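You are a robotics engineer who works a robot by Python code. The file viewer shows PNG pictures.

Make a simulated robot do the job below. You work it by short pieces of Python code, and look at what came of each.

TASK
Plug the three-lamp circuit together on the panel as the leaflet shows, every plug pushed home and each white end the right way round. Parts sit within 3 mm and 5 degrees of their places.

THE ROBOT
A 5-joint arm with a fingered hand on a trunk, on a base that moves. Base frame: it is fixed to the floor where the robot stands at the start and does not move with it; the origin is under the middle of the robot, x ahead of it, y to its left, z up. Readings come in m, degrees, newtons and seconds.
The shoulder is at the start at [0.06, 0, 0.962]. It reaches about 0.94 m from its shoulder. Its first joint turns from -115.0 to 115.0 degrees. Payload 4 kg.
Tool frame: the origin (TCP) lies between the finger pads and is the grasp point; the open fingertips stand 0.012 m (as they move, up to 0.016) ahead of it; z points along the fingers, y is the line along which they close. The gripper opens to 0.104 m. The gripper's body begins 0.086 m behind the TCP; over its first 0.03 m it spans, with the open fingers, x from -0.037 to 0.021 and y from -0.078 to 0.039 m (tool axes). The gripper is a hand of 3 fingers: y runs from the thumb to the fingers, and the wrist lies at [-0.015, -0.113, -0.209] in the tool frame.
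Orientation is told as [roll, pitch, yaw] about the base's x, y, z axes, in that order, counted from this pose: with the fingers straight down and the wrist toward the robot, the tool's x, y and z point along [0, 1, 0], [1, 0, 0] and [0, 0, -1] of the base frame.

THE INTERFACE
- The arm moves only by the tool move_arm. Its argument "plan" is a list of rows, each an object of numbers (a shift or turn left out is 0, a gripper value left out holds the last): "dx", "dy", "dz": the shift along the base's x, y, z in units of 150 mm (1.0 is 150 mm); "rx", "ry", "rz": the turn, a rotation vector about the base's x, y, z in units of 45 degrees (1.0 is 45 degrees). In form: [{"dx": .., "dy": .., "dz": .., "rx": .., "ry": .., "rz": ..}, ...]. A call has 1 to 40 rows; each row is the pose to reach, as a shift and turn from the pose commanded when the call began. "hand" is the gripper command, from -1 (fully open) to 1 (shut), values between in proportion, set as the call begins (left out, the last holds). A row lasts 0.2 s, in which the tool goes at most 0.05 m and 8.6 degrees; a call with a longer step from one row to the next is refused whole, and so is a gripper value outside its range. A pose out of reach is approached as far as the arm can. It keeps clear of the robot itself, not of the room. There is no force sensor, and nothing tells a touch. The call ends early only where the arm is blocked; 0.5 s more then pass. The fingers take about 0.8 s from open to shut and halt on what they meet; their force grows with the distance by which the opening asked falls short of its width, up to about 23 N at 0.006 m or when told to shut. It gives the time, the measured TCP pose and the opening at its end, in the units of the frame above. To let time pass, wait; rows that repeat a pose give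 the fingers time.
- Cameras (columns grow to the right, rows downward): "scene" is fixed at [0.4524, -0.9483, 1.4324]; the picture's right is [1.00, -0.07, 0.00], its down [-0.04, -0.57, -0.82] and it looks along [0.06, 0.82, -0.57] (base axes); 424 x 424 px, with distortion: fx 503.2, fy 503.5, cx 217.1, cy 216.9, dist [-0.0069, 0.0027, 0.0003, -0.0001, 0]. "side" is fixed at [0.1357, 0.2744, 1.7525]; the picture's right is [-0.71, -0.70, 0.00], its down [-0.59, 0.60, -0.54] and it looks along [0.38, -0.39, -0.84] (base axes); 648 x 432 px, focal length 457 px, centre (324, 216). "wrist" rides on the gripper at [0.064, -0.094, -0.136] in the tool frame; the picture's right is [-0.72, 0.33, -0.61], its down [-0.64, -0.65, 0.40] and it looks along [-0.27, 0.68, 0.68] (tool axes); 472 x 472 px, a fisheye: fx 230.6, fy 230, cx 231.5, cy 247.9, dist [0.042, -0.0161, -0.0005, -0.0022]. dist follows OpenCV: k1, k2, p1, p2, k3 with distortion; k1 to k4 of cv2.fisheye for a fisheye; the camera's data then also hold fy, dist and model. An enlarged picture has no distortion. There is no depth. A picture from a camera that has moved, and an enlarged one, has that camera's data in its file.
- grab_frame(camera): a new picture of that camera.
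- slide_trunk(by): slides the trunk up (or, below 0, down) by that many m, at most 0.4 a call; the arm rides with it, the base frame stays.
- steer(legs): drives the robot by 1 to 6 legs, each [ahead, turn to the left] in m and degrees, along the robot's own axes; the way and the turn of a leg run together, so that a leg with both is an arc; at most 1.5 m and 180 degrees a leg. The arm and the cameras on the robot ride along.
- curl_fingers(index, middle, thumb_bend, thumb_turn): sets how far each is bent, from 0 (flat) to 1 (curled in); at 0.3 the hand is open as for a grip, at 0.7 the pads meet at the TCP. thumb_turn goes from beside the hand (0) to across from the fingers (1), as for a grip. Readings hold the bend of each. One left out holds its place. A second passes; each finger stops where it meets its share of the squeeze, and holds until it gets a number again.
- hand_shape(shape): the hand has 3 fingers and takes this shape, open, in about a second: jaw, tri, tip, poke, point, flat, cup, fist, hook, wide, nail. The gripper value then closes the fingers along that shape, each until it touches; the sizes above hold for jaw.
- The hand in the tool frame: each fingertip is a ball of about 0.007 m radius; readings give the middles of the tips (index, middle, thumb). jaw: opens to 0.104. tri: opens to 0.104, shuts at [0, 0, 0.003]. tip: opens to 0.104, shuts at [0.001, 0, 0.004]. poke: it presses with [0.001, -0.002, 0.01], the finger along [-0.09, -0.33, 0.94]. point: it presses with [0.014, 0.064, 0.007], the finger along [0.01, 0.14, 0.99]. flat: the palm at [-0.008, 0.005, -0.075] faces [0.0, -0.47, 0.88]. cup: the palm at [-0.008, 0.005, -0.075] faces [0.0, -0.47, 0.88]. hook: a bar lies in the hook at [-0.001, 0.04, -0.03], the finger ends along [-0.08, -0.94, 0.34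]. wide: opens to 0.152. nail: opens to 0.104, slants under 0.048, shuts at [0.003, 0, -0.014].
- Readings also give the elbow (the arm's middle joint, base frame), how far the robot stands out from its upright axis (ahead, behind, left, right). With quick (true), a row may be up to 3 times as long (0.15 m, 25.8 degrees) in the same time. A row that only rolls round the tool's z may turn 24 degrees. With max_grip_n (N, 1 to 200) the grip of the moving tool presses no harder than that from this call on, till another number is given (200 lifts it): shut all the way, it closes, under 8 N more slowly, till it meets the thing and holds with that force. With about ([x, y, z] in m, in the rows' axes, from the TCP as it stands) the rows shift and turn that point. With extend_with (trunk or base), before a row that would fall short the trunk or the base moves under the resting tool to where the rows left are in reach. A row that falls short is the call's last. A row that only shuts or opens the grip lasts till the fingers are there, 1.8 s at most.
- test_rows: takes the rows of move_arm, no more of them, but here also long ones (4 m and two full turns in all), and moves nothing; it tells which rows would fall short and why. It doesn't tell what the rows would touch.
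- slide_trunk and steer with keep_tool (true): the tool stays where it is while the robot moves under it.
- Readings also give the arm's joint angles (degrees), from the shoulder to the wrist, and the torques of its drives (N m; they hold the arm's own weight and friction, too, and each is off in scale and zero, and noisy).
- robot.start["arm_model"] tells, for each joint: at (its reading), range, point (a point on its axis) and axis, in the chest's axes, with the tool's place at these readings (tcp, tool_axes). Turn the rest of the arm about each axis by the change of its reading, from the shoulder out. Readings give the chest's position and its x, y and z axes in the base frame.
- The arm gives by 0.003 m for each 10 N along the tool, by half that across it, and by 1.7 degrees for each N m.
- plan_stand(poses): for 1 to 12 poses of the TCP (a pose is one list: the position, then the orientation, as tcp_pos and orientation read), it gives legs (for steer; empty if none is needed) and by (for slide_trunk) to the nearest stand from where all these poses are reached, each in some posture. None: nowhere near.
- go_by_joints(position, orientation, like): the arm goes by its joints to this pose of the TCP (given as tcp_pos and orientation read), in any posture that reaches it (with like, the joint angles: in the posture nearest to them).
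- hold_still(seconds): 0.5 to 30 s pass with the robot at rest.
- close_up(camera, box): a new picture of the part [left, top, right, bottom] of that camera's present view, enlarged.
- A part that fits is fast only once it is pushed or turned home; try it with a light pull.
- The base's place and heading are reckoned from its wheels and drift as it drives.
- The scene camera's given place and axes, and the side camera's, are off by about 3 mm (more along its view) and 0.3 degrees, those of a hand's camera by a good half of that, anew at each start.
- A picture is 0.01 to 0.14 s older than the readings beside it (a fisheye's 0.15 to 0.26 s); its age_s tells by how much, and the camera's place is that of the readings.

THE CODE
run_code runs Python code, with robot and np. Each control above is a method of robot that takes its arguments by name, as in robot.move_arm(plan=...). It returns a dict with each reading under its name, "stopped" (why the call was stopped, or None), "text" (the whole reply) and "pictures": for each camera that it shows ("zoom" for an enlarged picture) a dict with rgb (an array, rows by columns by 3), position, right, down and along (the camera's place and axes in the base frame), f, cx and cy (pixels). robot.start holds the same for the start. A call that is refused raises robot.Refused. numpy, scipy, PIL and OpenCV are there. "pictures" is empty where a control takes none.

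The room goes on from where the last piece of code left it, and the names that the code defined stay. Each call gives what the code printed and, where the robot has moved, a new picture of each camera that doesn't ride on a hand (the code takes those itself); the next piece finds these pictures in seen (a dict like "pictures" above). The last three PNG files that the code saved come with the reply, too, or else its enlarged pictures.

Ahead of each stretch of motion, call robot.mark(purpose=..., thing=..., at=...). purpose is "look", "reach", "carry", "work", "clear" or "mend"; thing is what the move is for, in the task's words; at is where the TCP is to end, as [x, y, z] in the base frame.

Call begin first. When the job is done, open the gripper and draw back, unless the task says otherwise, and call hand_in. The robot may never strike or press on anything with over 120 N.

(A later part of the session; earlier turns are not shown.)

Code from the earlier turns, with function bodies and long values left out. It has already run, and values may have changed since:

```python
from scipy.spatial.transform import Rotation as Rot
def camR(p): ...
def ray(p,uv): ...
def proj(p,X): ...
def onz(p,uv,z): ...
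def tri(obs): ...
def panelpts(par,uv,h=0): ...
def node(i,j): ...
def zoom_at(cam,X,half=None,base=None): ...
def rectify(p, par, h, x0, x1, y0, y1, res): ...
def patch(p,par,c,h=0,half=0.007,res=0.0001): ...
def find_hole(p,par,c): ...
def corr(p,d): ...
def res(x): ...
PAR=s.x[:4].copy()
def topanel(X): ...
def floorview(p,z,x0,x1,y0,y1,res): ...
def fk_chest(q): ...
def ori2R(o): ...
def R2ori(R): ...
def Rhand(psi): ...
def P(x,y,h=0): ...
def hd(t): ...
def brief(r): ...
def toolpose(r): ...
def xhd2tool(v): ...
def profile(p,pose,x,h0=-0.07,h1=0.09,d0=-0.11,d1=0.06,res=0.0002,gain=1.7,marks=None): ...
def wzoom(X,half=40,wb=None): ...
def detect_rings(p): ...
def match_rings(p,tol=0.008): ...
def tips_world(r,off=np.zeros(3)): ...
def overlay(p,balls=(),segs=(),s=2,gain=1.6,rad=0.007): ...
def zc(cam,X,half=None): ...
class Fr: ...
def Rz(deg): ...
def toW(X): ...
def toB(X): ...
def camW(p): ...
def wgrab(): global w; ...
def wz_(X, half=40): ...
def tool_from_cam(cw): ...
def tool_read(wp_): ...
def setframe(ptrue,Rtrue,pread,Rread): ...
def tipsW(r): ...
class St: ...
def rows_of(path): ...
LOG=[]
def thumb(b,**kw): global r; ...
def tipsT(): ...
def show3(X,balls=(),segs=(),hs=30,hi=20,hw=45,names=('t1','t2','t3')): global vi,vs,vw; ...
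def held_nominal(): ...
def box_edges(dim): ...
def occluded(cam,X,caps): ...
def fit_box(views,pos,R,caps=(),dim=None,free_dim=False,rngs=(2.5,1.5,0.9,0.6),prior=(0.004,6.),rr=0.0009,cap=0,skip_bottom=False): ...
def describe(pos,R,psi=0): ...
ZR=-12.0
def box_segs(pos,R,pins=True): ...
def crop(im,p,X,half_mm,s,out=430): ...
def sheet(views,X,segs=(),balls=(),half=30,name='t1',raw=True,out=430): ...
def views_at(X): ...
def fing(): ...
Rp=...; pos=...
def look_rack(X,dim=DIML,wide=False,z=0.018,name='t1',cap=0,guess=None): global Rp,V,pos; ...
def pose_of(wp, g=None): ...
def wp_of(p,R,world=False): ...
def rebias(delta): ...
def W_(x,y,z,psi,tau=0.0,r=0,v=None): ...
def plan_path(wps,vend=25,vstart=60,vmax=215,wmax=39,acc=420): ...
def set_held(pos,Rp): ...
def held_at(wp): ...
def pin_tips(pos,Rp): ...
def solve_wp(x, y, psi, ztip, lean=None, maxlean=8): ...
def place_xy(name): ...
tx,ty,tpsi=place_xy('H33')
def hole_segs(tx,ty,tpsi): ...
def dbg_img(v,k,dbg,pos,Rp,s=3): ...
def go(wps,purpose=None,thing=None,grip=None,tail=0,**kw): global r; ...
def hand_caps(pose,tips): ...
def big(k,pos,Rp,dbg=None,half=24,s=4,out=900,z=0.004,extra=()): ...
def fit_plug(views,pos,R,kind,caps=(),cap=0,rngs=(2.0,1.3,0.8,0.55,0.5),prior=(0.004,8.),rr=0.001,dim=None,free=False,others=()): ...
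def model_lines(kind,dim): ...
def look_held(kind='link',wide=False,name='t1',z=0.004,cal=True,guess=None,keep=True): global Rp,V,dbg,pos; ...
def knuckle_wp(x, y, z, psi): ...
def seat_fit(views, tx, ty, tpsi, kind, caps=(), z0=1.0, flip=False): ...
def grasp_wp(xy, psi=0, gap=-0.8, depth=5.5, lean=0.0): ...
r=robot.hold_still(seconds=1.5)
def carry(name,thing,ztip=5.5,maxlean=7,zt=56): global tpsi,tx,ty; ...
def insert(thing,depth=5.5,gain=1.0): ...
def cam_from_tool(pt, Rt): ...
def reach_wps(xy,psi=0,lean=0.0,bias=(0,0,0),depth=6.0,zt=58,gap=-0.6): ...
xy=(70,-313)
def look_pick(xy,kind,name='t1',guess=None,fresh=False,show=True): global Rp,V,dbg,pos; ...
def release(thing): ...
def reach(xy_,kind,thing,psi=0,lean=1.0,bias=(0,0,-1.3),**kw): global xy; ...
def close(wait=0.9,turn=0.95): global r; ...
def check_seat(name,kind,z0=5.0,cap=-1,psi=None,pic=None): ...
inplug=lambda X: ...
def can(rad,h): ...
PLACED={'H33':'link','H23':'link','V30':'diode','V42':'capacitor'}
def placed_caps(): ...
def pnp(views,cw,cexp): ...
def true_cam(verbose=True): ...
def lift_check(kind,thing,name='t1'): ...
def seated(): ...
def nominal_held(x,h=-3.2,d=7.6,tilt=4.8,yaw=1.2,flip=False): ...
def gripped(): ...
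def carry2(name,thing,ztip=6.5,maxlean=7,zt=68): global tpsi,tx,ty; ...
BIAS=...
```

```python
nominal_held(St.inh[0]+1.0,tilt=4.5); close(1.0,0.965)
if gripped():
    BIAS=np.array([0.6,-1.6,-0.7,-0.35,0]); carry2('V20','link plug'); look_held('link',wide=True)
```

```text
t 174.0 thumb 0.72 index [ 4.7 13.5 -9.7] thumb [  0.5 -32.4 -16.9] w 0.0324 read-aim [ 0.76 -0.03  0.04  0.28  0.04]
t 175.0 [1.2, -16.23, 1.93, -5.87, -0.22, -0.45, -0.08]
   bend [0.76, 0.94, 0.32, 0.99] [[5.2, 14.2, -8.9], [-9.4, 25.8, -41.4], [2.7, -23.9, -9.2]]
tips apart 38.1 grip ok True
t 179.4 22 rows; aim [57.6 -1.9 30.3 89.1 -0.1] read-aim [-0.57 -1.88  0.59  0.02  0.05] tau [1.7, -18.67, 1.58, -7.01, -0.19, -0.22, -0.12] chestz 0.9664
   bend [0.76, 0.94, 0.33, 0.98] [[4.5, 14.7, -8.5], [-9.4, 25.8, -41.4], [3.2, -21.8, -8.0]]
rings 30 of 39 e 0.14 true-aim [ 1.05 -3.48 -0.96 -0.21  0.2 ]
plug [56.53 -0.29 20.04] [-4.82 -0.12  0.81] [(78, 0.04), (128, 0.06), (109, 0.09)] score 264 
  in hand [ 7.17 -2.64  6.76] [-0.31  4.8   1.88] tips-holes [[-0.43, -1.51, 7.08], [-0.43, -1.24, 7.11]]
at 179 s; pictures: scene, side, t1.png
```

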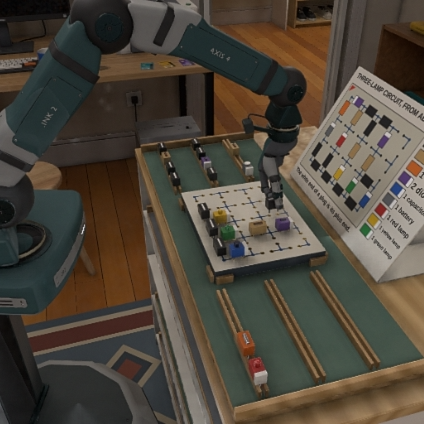

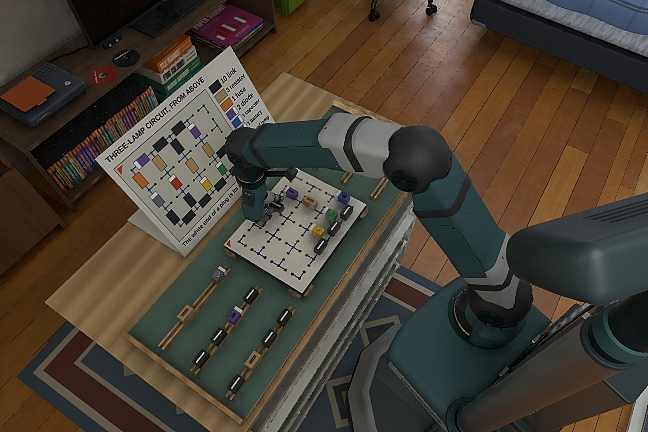

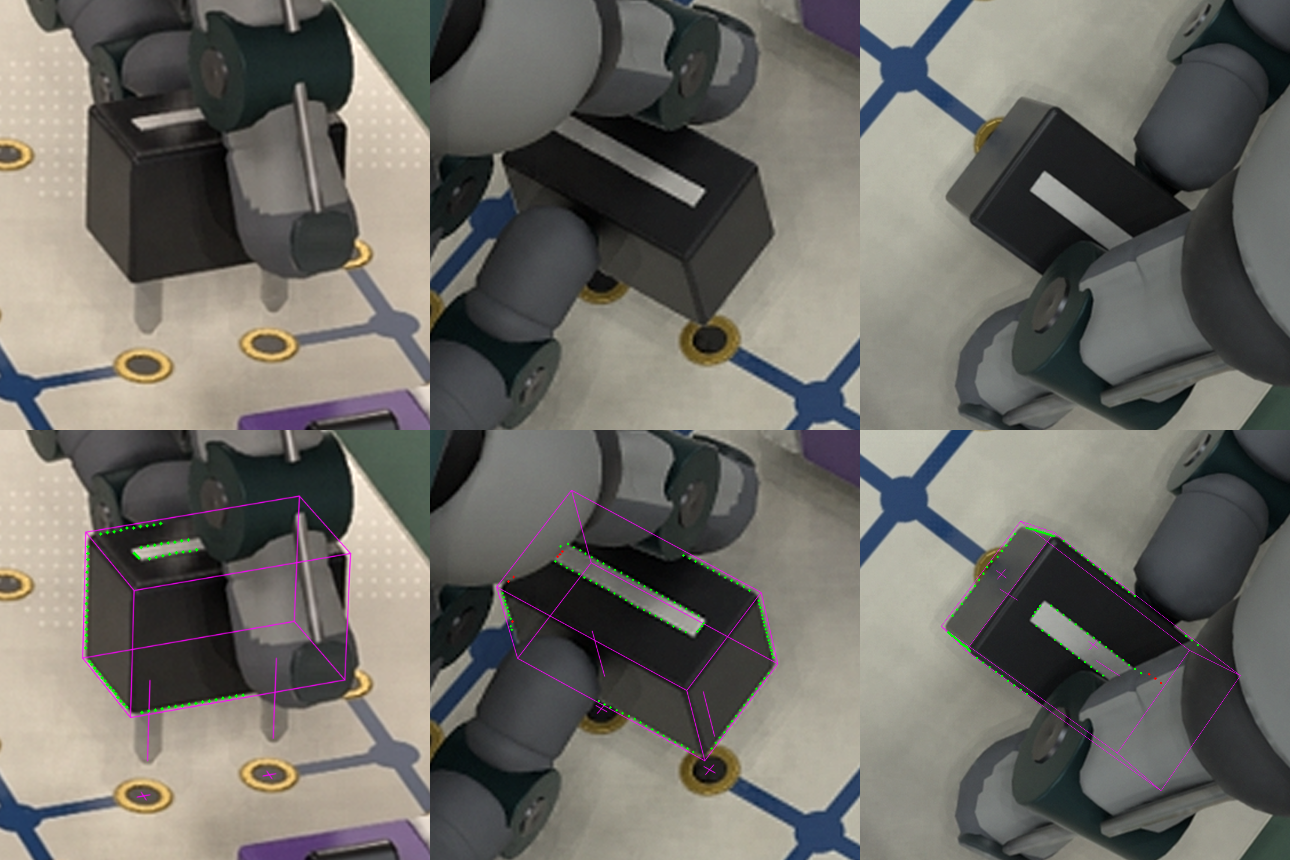

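```python
insert('link plug',depth=7.5); look_held('link',wide=True,name='t2')
if seated():
    PLACED['V20']='link'; release('link plug')
    reach((70,313),'resistor','resistor plug',lean=0.0,bias=(0.3,-1.4,-1.3),depth=6.0)
```

```text
t 181.1 8 rows; aim [58.  -2.3 14.9 88.3 -0.1] read-aim [ 1.49 -1.45  2.3   0.34  0.06] tau [1.7, -17.96, 1.66, -5.51, -0.23, -0.16, -0.1] chestz 0.9664
   bend [0.77, 0.94, 0.33, 0.99] [[5.1, 14.6, -9.6], [-9.4, 25.8, -41.4], [3.5, -22.9, -7.6]]
rings 28 of 39 e 0.12 true-aim [ 1.13 -2.24  0.67  0.08  0.12]
plug [57.06  0.52  7.34] [-3.19  0.15  0.03] [(75, 0.03), (121, 0.06), (109, 0.07)] score 262 
  in hand [ 7.21 -2.67  5.7 ] [0.04 3.17 1.62] tips-holes [[0.03, -0.2, -5.62], [0.03, -0.2, -5.67]]
pins in: True
t 182.4 thumb 0.3 index [ 5.9 14.1 -9. ] thumb [  7.4 -37.3 -20.7] w 0.0387 read-aim [ 0.74 -3.03  1.7   0.34  0.06]
t 187.1 22 rows; aim [ 63.8 314.4  -3.2   0.    0. ] read-aim [ 1.5  -0.11  1.51 -0.02  0.25] tau [1.4, -24.31, 1.75, -6.78, -0.17, -0.27, -0.07] chestz 0.9664
   bend [0.76, 0.94, 0.33, 0.95] [[5.9, 14.1, -9.0], [-9.4, 25.8, -41.4], [6.6, -49.4, -35.0]]
true-aim [ 2.82 -0.97 -1.29] plug [ 70.08 312.98 -12.21] [-0.27 -0.19  0.05] [(86, 0.09), (61, 0.04), (78, 0.02)] 
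  in hand [ 4.56 -4.25  5.16] [-0.23 -0.28  0.17] index in plug [18.4  1.2 14.1] thumb [-44.9   2.   40.4]
at 187 s; pictures: scene, side, t2.png, t1.png
```

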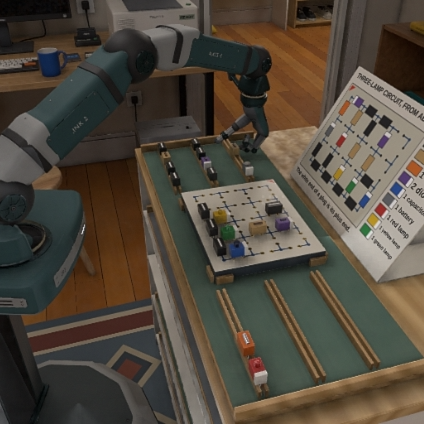

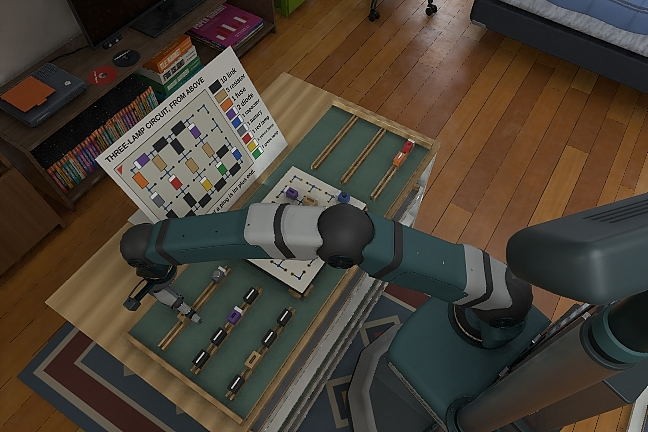

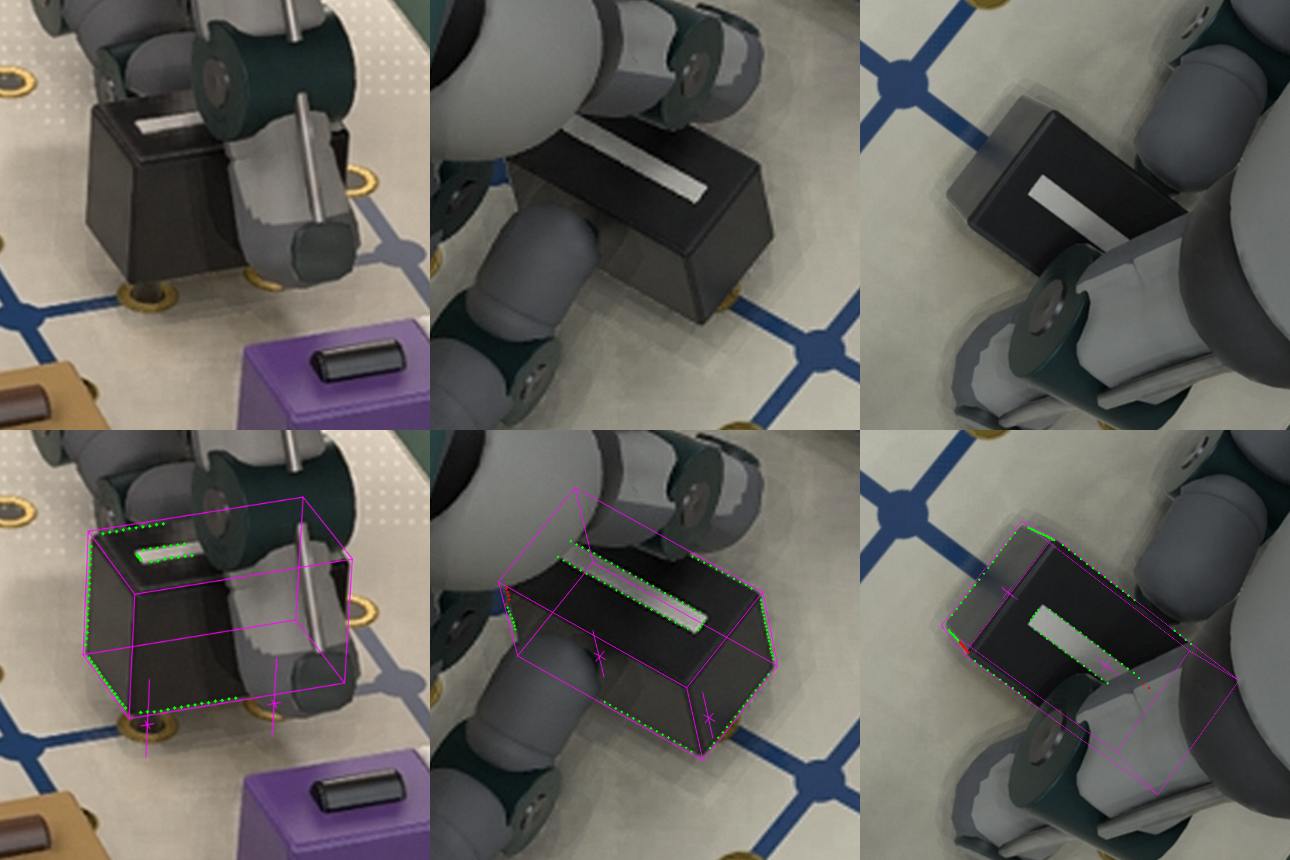

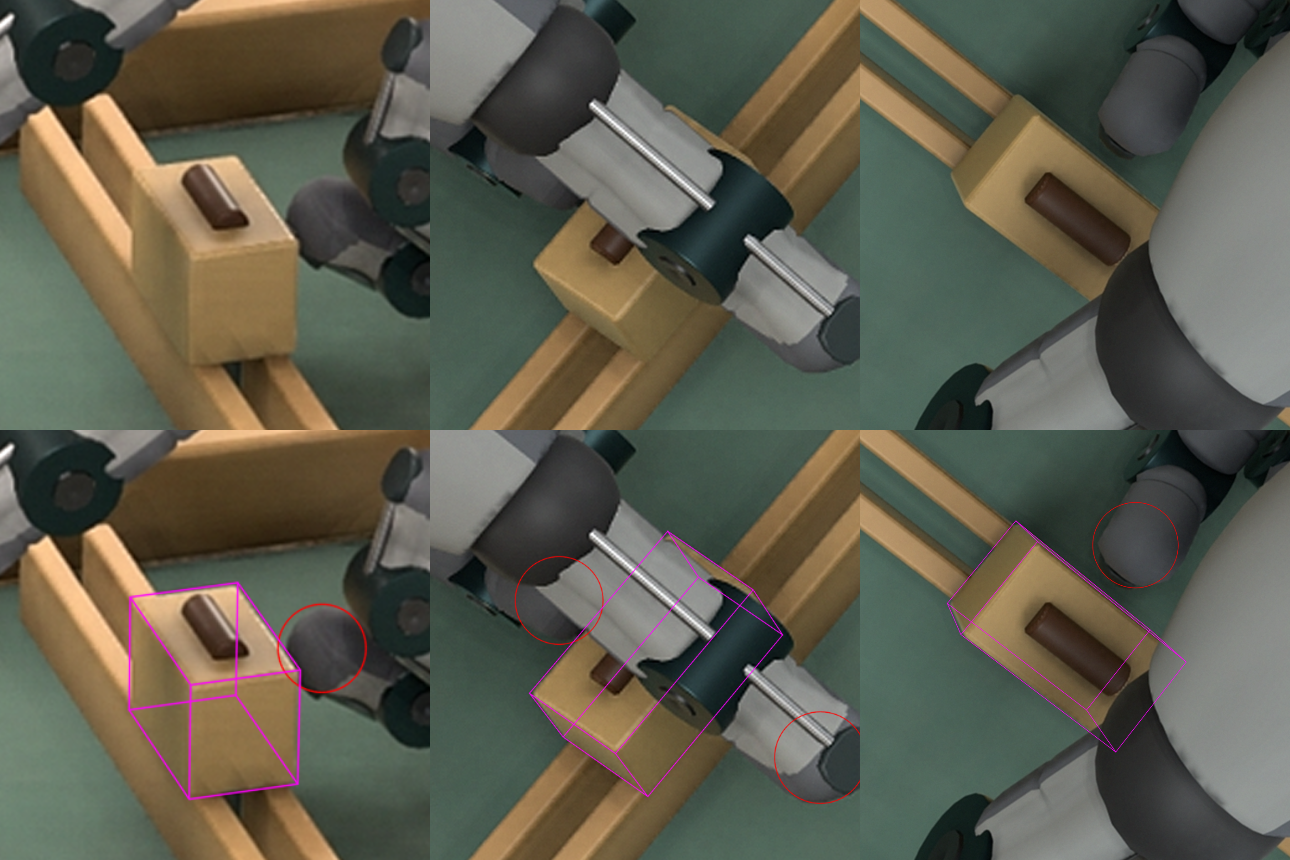

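```python
def nudge(kind,want=(16.2,0.0)):
    tp=(tipsT()-pos)@Rp*1000; d=Rz(-PAR[3])@Rp@np.array([want[0]-tp[0,0],want[1]-tp[0,1],0]); d[2]=0
    go([W_(*(St.wp+np.r_[d,0,0]),v=15)],vstart=10,vend=10,tail=1); look_pick(xy,kind)
nudge('resistor',(16.1,0.4))
```

```text
t 187.6 2 rows; aim [ 61.5 313.6  -3.2   0.    0. ] read-aim [ 0.8  -0.88  1.51 -0.02  0.25] tau [1.44, -23.93, 1.56, -6.7, -0.2, -0.22, -0.1] chestz 0.9664
true-aim [ 3.38 -0.93 -1.29] plug [ 70.06 312.99 -12.24] [-0.3  -0.1   0.04] [(82, 0.09), (47, 0.03), (75, 0.02)] 
  in hand [ 5.37 -2.53  5.19] [-0.25 -0.18  0.16] index in plug [16.7  0.4 14.2] thumb [-46.7   1.2  40.3]
at 188 s; pictures: scene, side, t1.png
```

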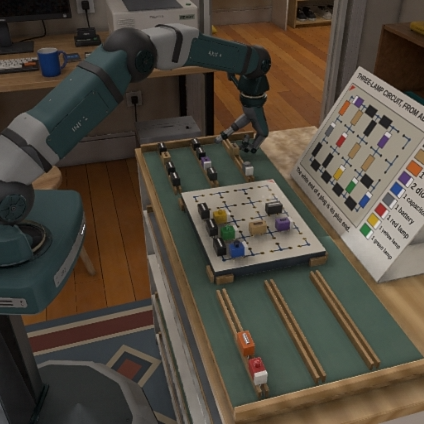

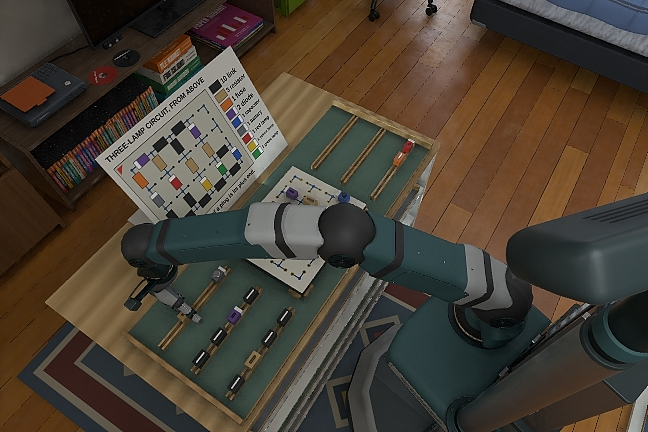

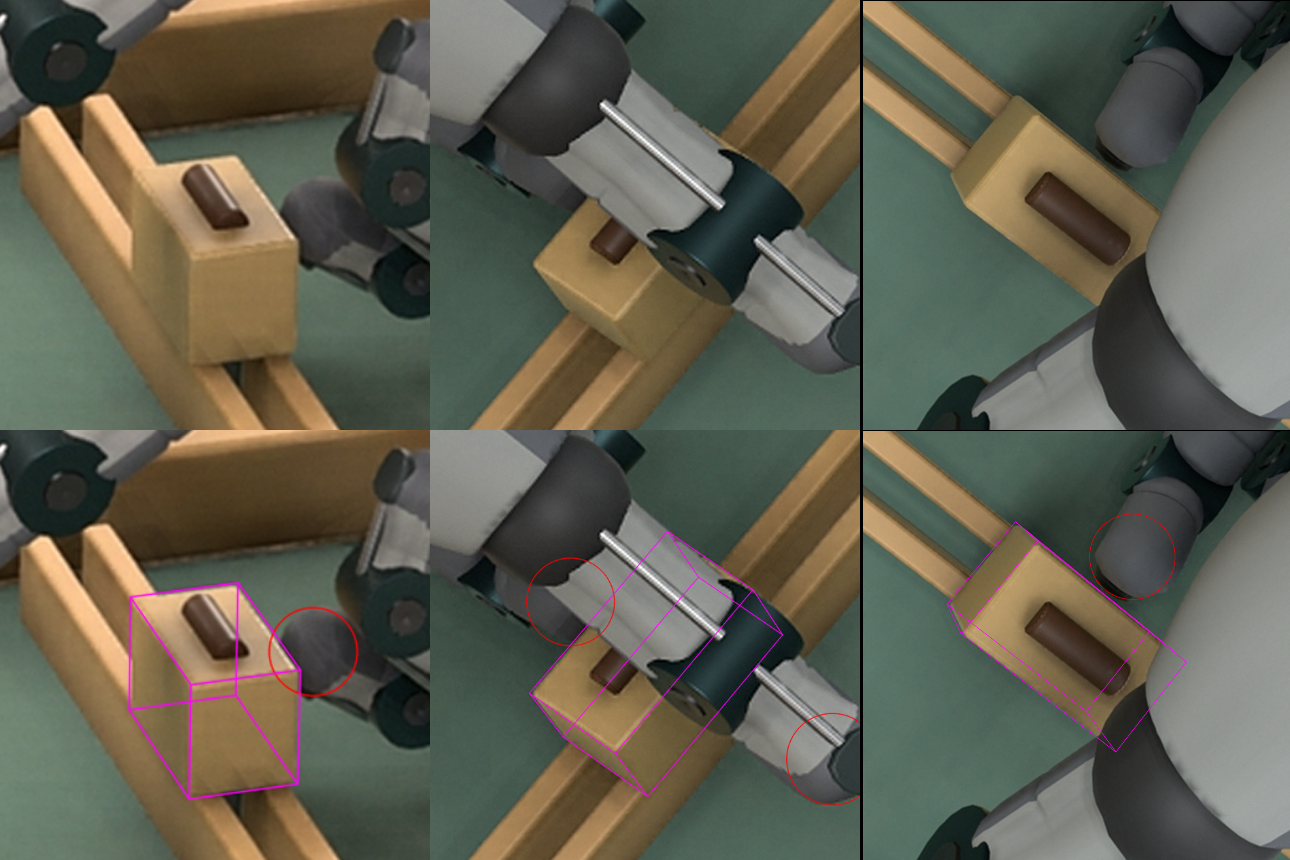

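```python
def grasp_wp(xy,psi=0,gap=-0.8,depth=5.5,lean=0.0):
    a_=np.radians(psi); hv=np.array([np.cos(a_),np.sin(a_)])
    want=np.r_[np.array(xy)+hv*(9+7.5+gap),ZR+20-depth]; tip=xhd2tool(np.array([5.0,13.3,-9.8])/1000)[0]
    wp=np.array([xy[0],xy[1],ZR,psi,lean])
    for _ in range(4):
        p,R=pose_of(wp); wp[:3]+=want-topanel(toW(p+R@tip))[0]*1000
    return wp
nominal_held(St.inh[0]+1.0,tilt=5,d=8); close(1.0,0.965)
if gripped():
    BIAS=np.array([0.8,-2.0,-0.7,-0.3,0]); carry2('V21','resistor plug'); look_held('resistor',wide=True)
```

```text
t 188.9 thumb 0.72 index [ 5.9 14.1 -9. ] thumb [  0.6 -31.3 -14.7] w 0.0318 read-aim [ 0.8  -0.88  1.41 -0.02  0.25]
t 189.9 [1.4, -23.4, 1.55, -7.08, -0.2, -0.25, -0.1]
   bend [0.76, 0.94, 0.33, 0.99] [[5.9, 14.1, -9.0], [-9.4, 25.8, -41.4], [1.6, -24.5, -8.6]]
tips apart 38.6 grip ok True
t 194.4 22 rows; aim [ 0.3 -1.4 30.7 89.1 -0.2] read-aim [ 0.84 -0.91  0.57  0.12 -0.16] tau [1.45, -17.02, 1.53, -6.24, -0.25, -0.16, -0.04] chestz 0.9664
   bend [0.77, 0.94, 0.33, 1.0] [[5.9, 14.1, -9.0], [-9.4, 25.8, -41.4], [0.5, -23.4, -8.9]]
rings 27 of 30 e 0.16 true-aim [ 0.81 -1.3  -0.74 -0.12 -0.08]
plug [-1.26  2.01 20.16] [-4.66  8.84 -8.52] [(7, 0.11), (25, 0.09), (11, 0.03)] score 30 
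  in hand [ 7.52 -3.03  7.24] [ 9.03  4.77 -7.48] tips-holes [[-3.11, 2.57, 8.76], [-3.54, -0.35, 5.96]]
at 194 s; pictures: scene, side, t1.png
```

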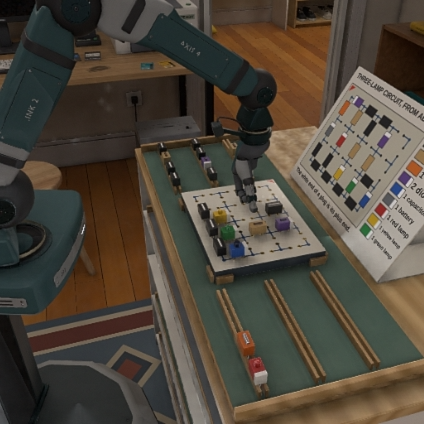

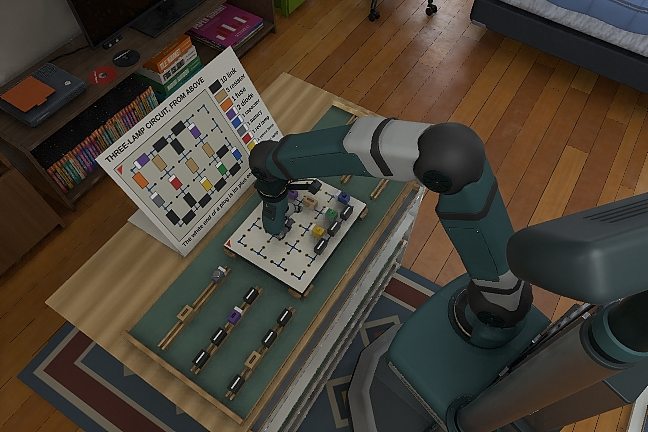

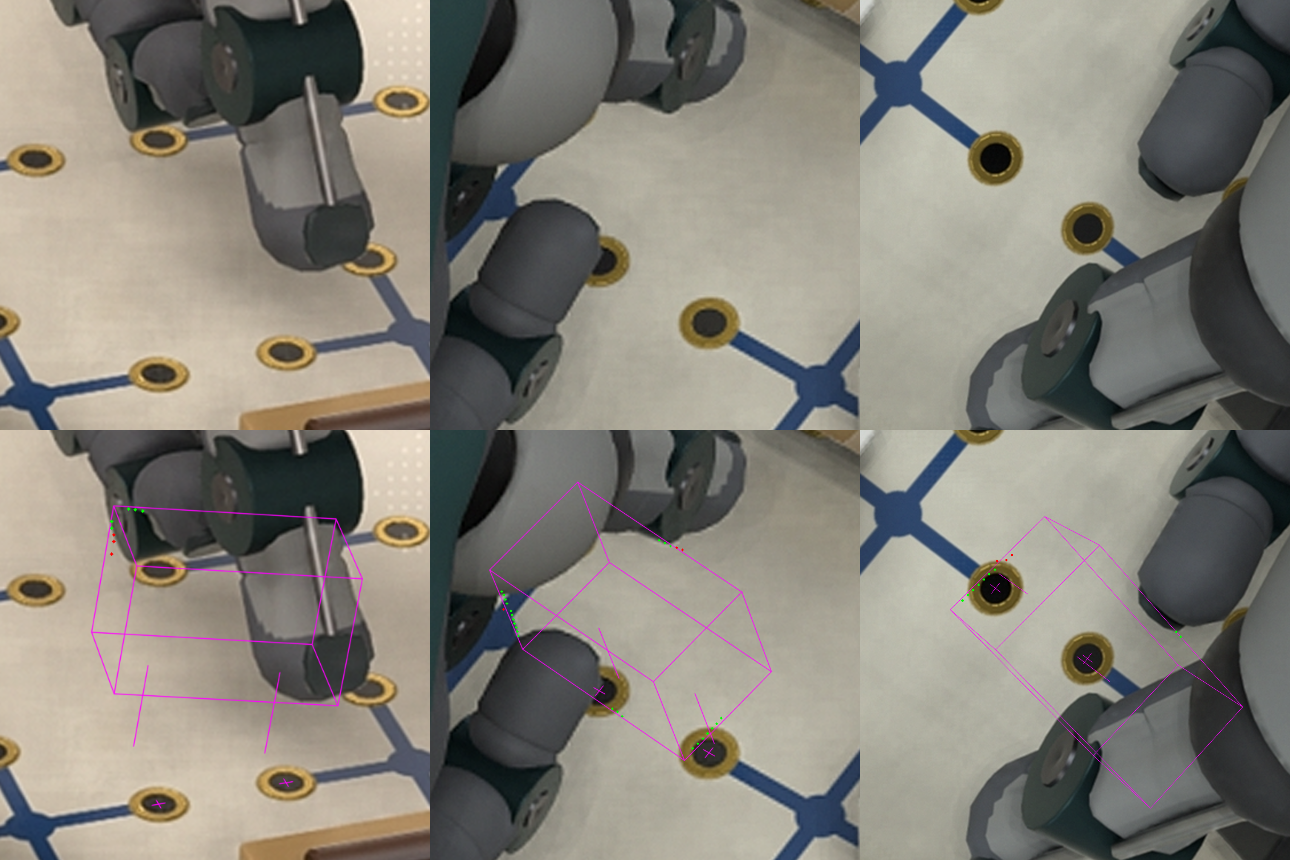

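```python
X=P(0.070,0.313,ZR/1000); Vv=[zc('scene',X+[0,0,0.012],32),zc('side',X+[0,0,0.012],22)]
p_,R_,_,info,dbg_=fit_plug(Vv,X,Rz(PAR[3]),'resistor',(),prior=(0.003,6),rngs=(3,2,1.3,0.8,0.55))
print(describe(p_,R_),info)
sheet(Vv,p_+[0,0,0.012],box_segs(p_,R_,False),[],half=34,name='t1')
for w_,r_ in LOG[-4:]: print(w_.round(1),r_['tcp_pos'],r_['joint torques'])
```

```text
(array([ 70.1375, 313.4266, -12.218 ]), array([-0.2164, -0.5562, -0.9385])) [(71, 0.11), (120, 0.02)]
[58.  -2.3 14.9 88.3 -0.1] [0.6601, -0.0594, 0.836] [1.7, -17.96, 1.66, -5.51, -0.23, -0.16, -0.1]
[ 63.8 314.4  -3.2   0.    0. ] [0.604, 0.241, 0.8171] [1.4, -24.31, 1.75, -6.78, -0.17, -0.27, -0.07]
[ 61.5 313.6  -3.2   0.    0. ] [0.6014, 0.2388, 0.8171] [1.44, -23.93, 1.56, -6.7, -0.2, -0.22, -0.1]
[ 0.3 -1.4 30.7 89.1 -0.2] [0.6027, -0.0702, 0.8501] [1.45, -17.02, 1.53, -6.24, -0.25, -0.16, -0.04]
at 194 s; pictures: t1.png
```

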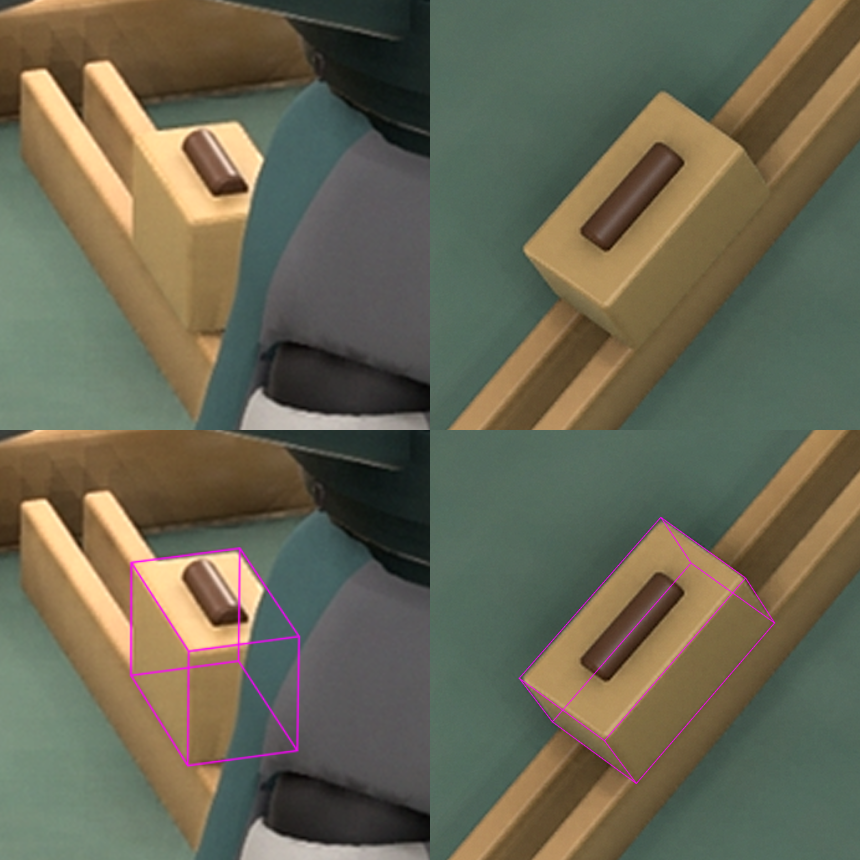

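```python
robot.mark(purpose='mend',thing='resistor plug',at=[0.600,0.238,0.817]); thumb(0.3)
xy=(70.1,313.4); go(reach_wps(xy,0,0.0,(3.2,-0.9,-1.3),depth=6.0,gap=-1.0),tail=2,vstart=30,vend=10); fing(); look_pick(xy,'resistor')
```

```text
t 195.7 thumb 0.3 index [ 5.9 14.1 -9. ] thumb [  6.9 -36.9 -19.8] w 0.0374 read-aim [ 0.86 -0.81  0.97  0.12 -0.16]
t 200.0 21 rows; aim [ 61.4 314.3  -4.    0.    0. ] read-aim [ 0.97 -2.84 -0.21 -0.14  0.26] tau [1.37, -24.1, 1.79, -6.55, -0.17, -0.27, -0.09] chestz 0.9664
   bend [0.77, 0.94, 0.33, 0.95] [[5.9, 14.1, -9.0], [-9.4, 25.8, -41.4], [4.6, -49.0, -34.8]]
true-aim [ 2.29 -2.06 -1.3 ] plug [ 69.16 313.49 -12.22] [-0.3  -0.42  0.15] [(85, 0.07), (44, 0.04), (80, 0.03)] 
  in hand [ 6.26 -2.22  4.4 ] [-0.25 -0.51  0.27] index in plug [16.4 -0.5 13.3] thumb [-46.5  -1.6  39.6]
at 200 s; pictures: scene, side, t1.png
```

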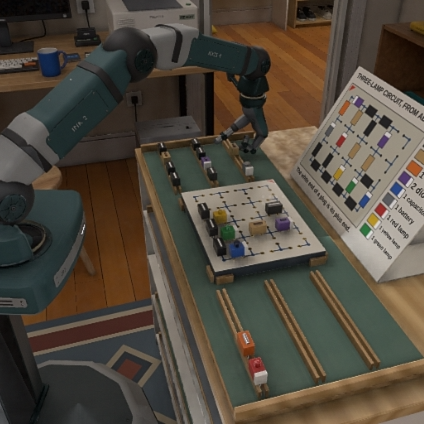

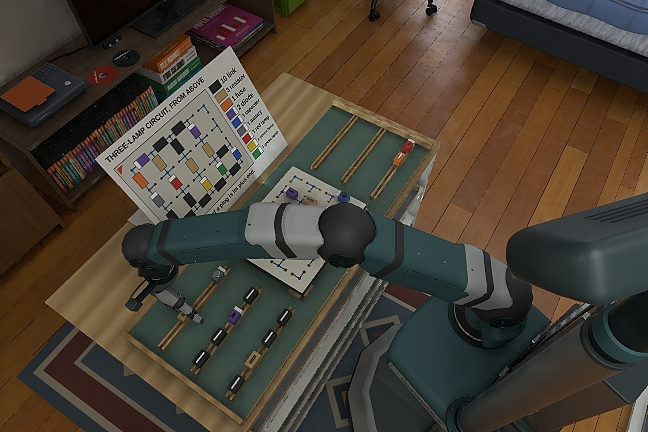

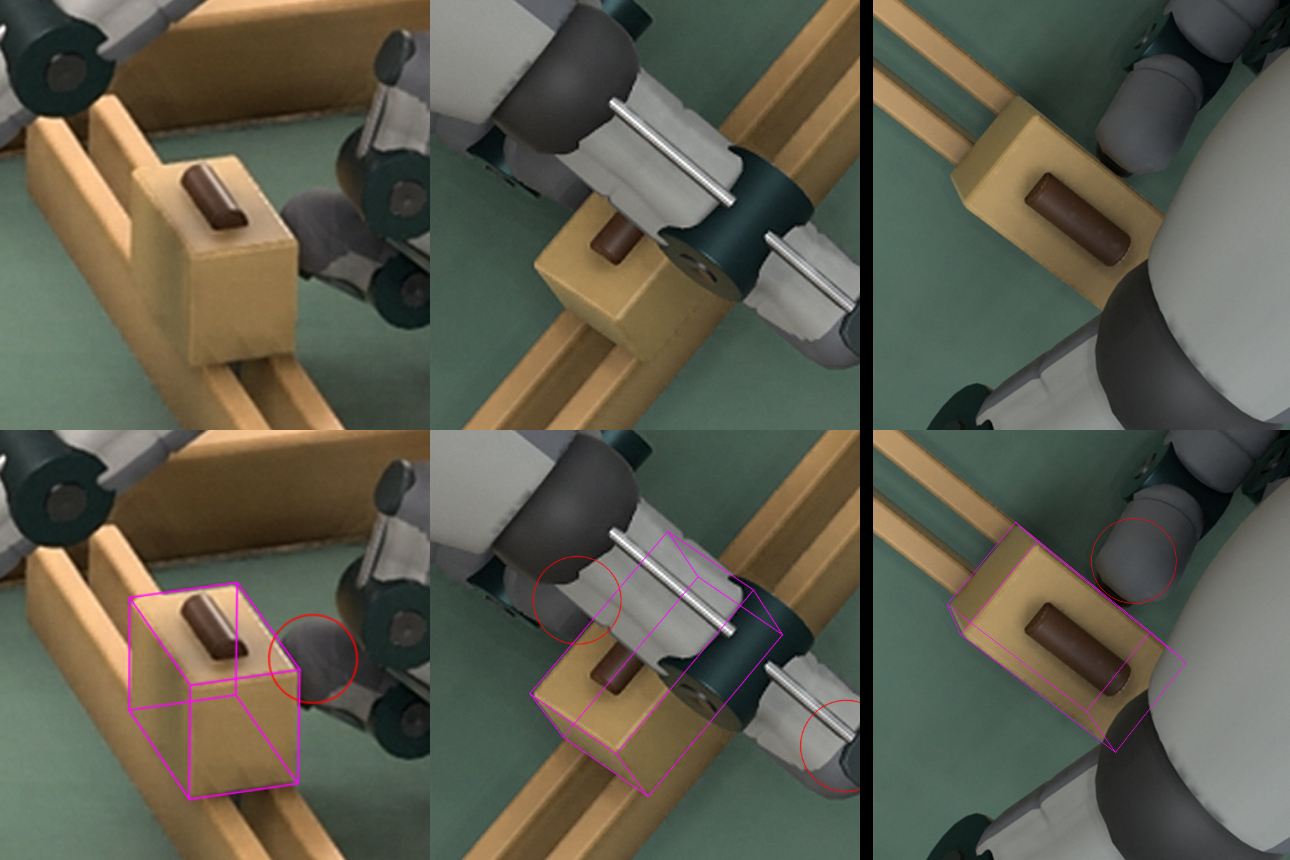

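```python
def close2():
    i0=np.array(r['fingertips'][0]); close(1.0,0.965); ch=np.abs(np.array(r['fingertips'][0])-i0).max()>1e-5
    print('index loaded',ch); return ch
if close2(): lift_check('resistor','resistor plug')
```

```text
t 201.3 thumb 0.72 index [ 5.9 14.1 -9. ] thumb [ -0.1 -32.3 -16.7] w 0.0325 read-aim [ 0.97 -2.84 -0.21 -0.14  0.26]
t 202.3 [1.56, -23.05, 1.48, -6.32, -0.21, -0.55, -0.08]
   bend [0.76, 0.94, 0.32, 0.99] [[5.9, 14.1, -9.0], [-9.4, 25.8, -41.4], [3.5, -23.4, -8.8]]
index loaded False
at 202 s; pictures: scene, side
```

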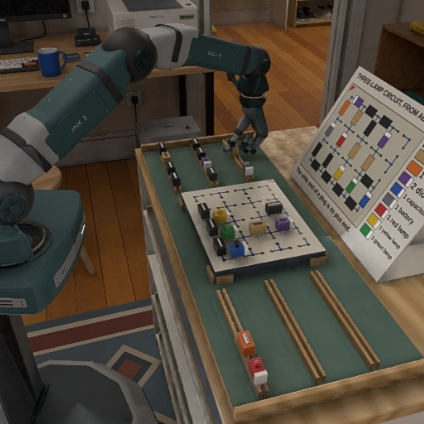

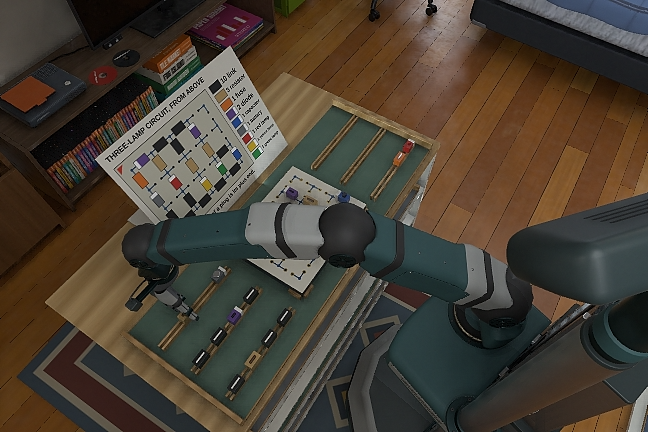

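```python
look_pick(xy,'resistor'); print(r['text'])
```

```text
true-aim [ 1.99 -2.28 -1.3 ] plug [ 69.09 313.52 -12.24] [-0.37  0.27 -0.02] [(72, 0.06), (44, 0.04), (72, 0.03)] 
  in hand [ 6.52 -1.99  4.43] [-0.32  0.18  0.1 ] index in plug [16.  -0.7 13.5] thumb [-21.5  -3.1  13.1]
clock: 202.3
tcp_pos: [0.6004, 0.2385, 0.8147]
orientation: [0.0, 37.3, 12.0]
grip_width: 0.0233
shape: fingers
bend: [0.76, 0.94, 0.32, 0.99]
fingertips: [[0.0059, 0.0058, -0.0157], [-0.0094, -0.0043, -0.0486], [0.0035, -0.024, 0.0071]]
joint angles: [-46.1, 52.9, 0.0, 57.8, 0.0, 69.6, 28.2]
joint torques: [1.56, -23.05, 1.48, -6.32, -0.21, -0.55, -0.08]
elbow: [0.3786, 0.0098, 1.1368]
trunk travel left (down, up): [-0.475, 0.515]
robot x, y, heading: [0.0922, -0.1759, -6.3]
stands out: [0.557, 0.286, 0.546, 0.326]
chest position: [0.0929, -0.1763, 0.9665]
chest axes: [[0.9949, -0.1006, 0.0001], [0.1006, 0.9949, -0.0001], [-0.0001, 0.0001, 1.0]]
at 202 s; pictures: t1.png
```

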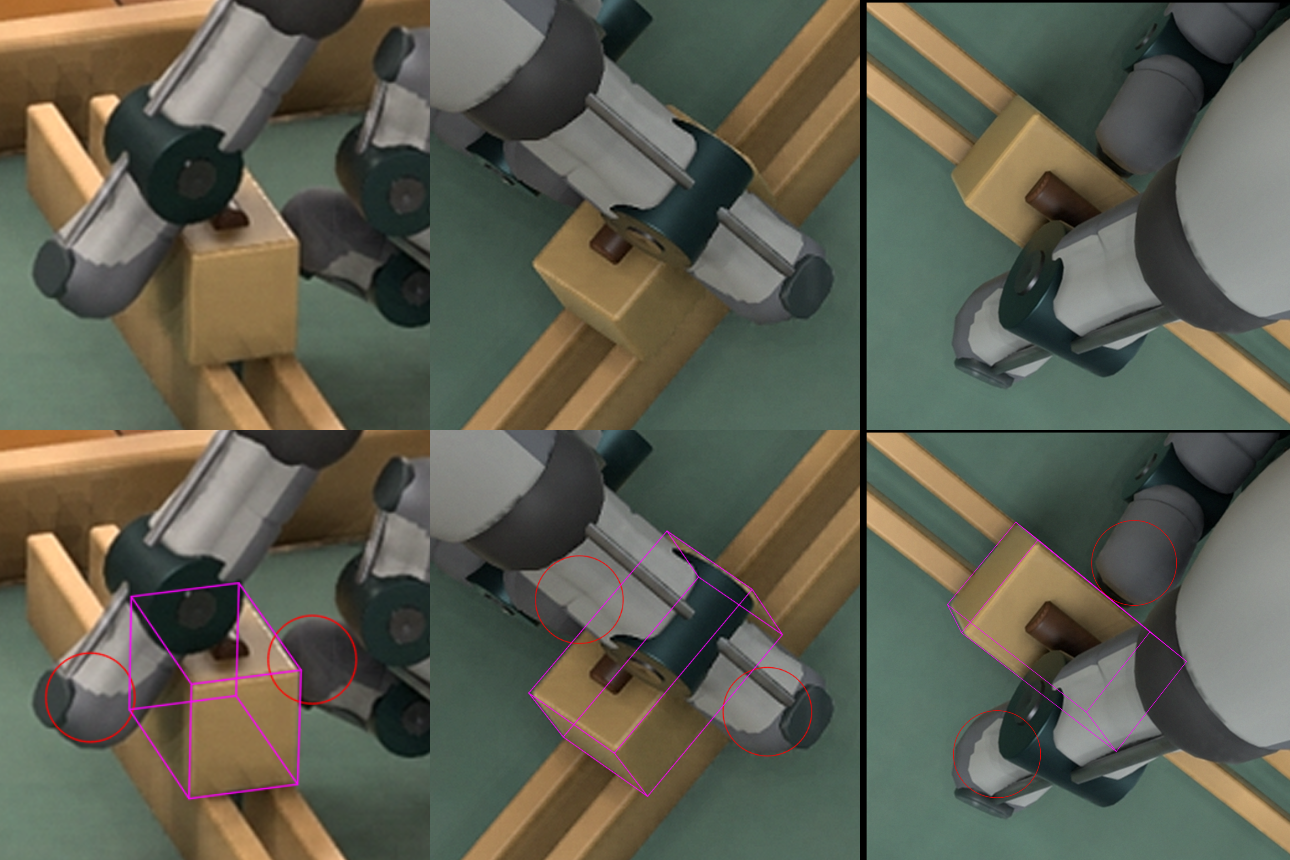

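```python
lift_check('resistor','resistor plug')
```

```text
t 203.1 4 rows; aim [ 61.4 314.3   7.    0.    0. ] read-aim [ 1.97 -2.03  1.19 -0.14  0.26] tau [1.78, -23.36, 1.61, -7.23, -0.22, -0.17, -0.16] chestz 0.9664
   bend [0.76, 0.94, 0.32, 0.99] [[5.1, 15.2, -9.1], [-9.4, 25.8, -41.4], [2.0, -22.5, -7.9]]
true-aim [ 2.66 -1.47 -1.3 ] plug [ 70.01 314.58  -3.45] [-1.27  1.01  2.22] [(74, 0.1), (55, 0.04), (78, 0.04)] 
  in hand [ 6.77 -1.73  6.64] [-1.23  0.92  2.33] index in plug [16.6 -2.7 15.9] thumb [-21.1  -4.2  14.1]
at 203 s; pictures: scene, side, t1.png
```

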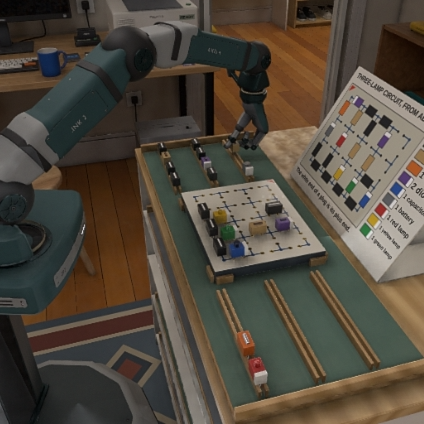

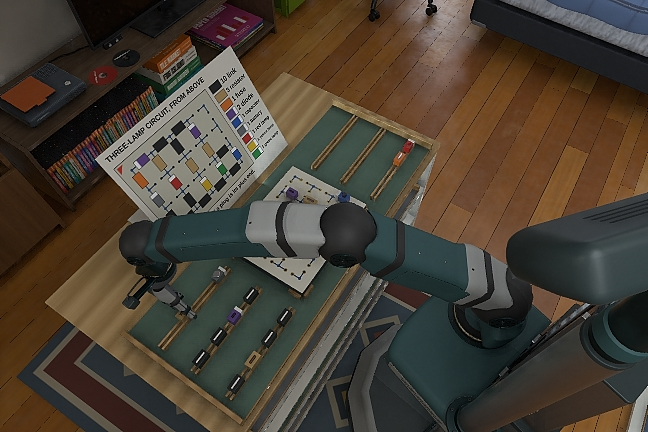

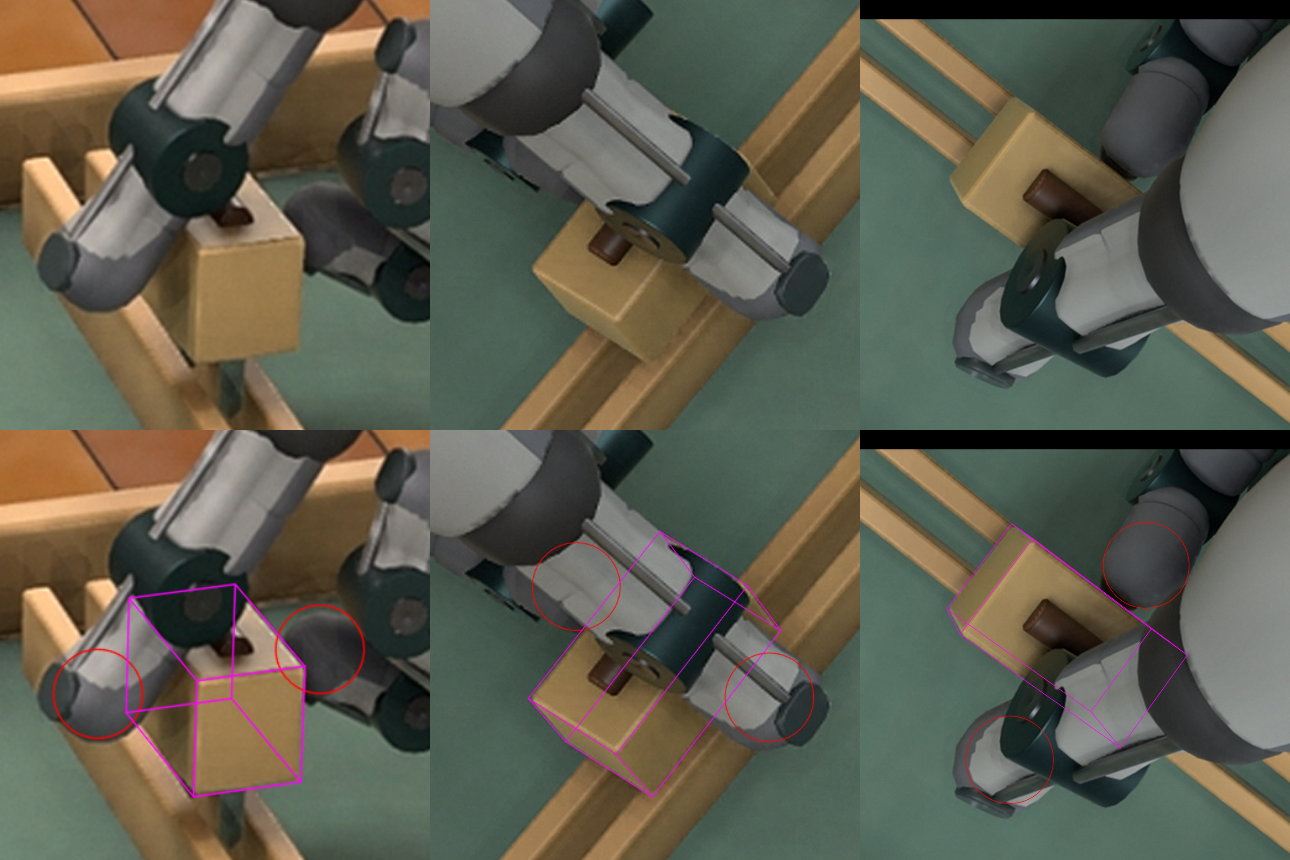

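```python
set_held(pos+[0,0,0.0005],Rp)
BIAS=np.array([0.8,-1.6,-0.7,-0.2,0]); carry('V21','resistor plug',zt=68,ztip=6); look_held('resistor',wide=True)
```

```text
t 207.2 20 rows; aim [ 0.9 -4.2 28.3 87.9  1.1] read-aim [ 1.87 -0.5   0.97 -0.26  0.18] tau [1.66, -17.68, 1.45, -5.97, -0.24, -0.15, -0.05] chestz 0.9664
   bend [0.76, 0.94, 0.33, 0.99] [[5.1, 15.2, -9.1], [-9.4, 25.8, -41.4], [2.0, -21.8, -7.8]]
rings 25 of 29 e 0.17 true-aim [ 1.03 -1.64 -0.22 -0.49  0.1 ]
plug [ 0.72 -1.29 18.26] [-6.23  0.28  0.08] [(53, 0.03), (72, 0.05), (78, 0.03)] score 163 
  in hand [ 6.19 -3.2   7.36] [-1.07  6.09  2.64] tips-holes [[0.65, -2.71, 5.38], [0.65, -2.69, 5.29]]
at 207 s; pictures: scene, side, t1.png
```

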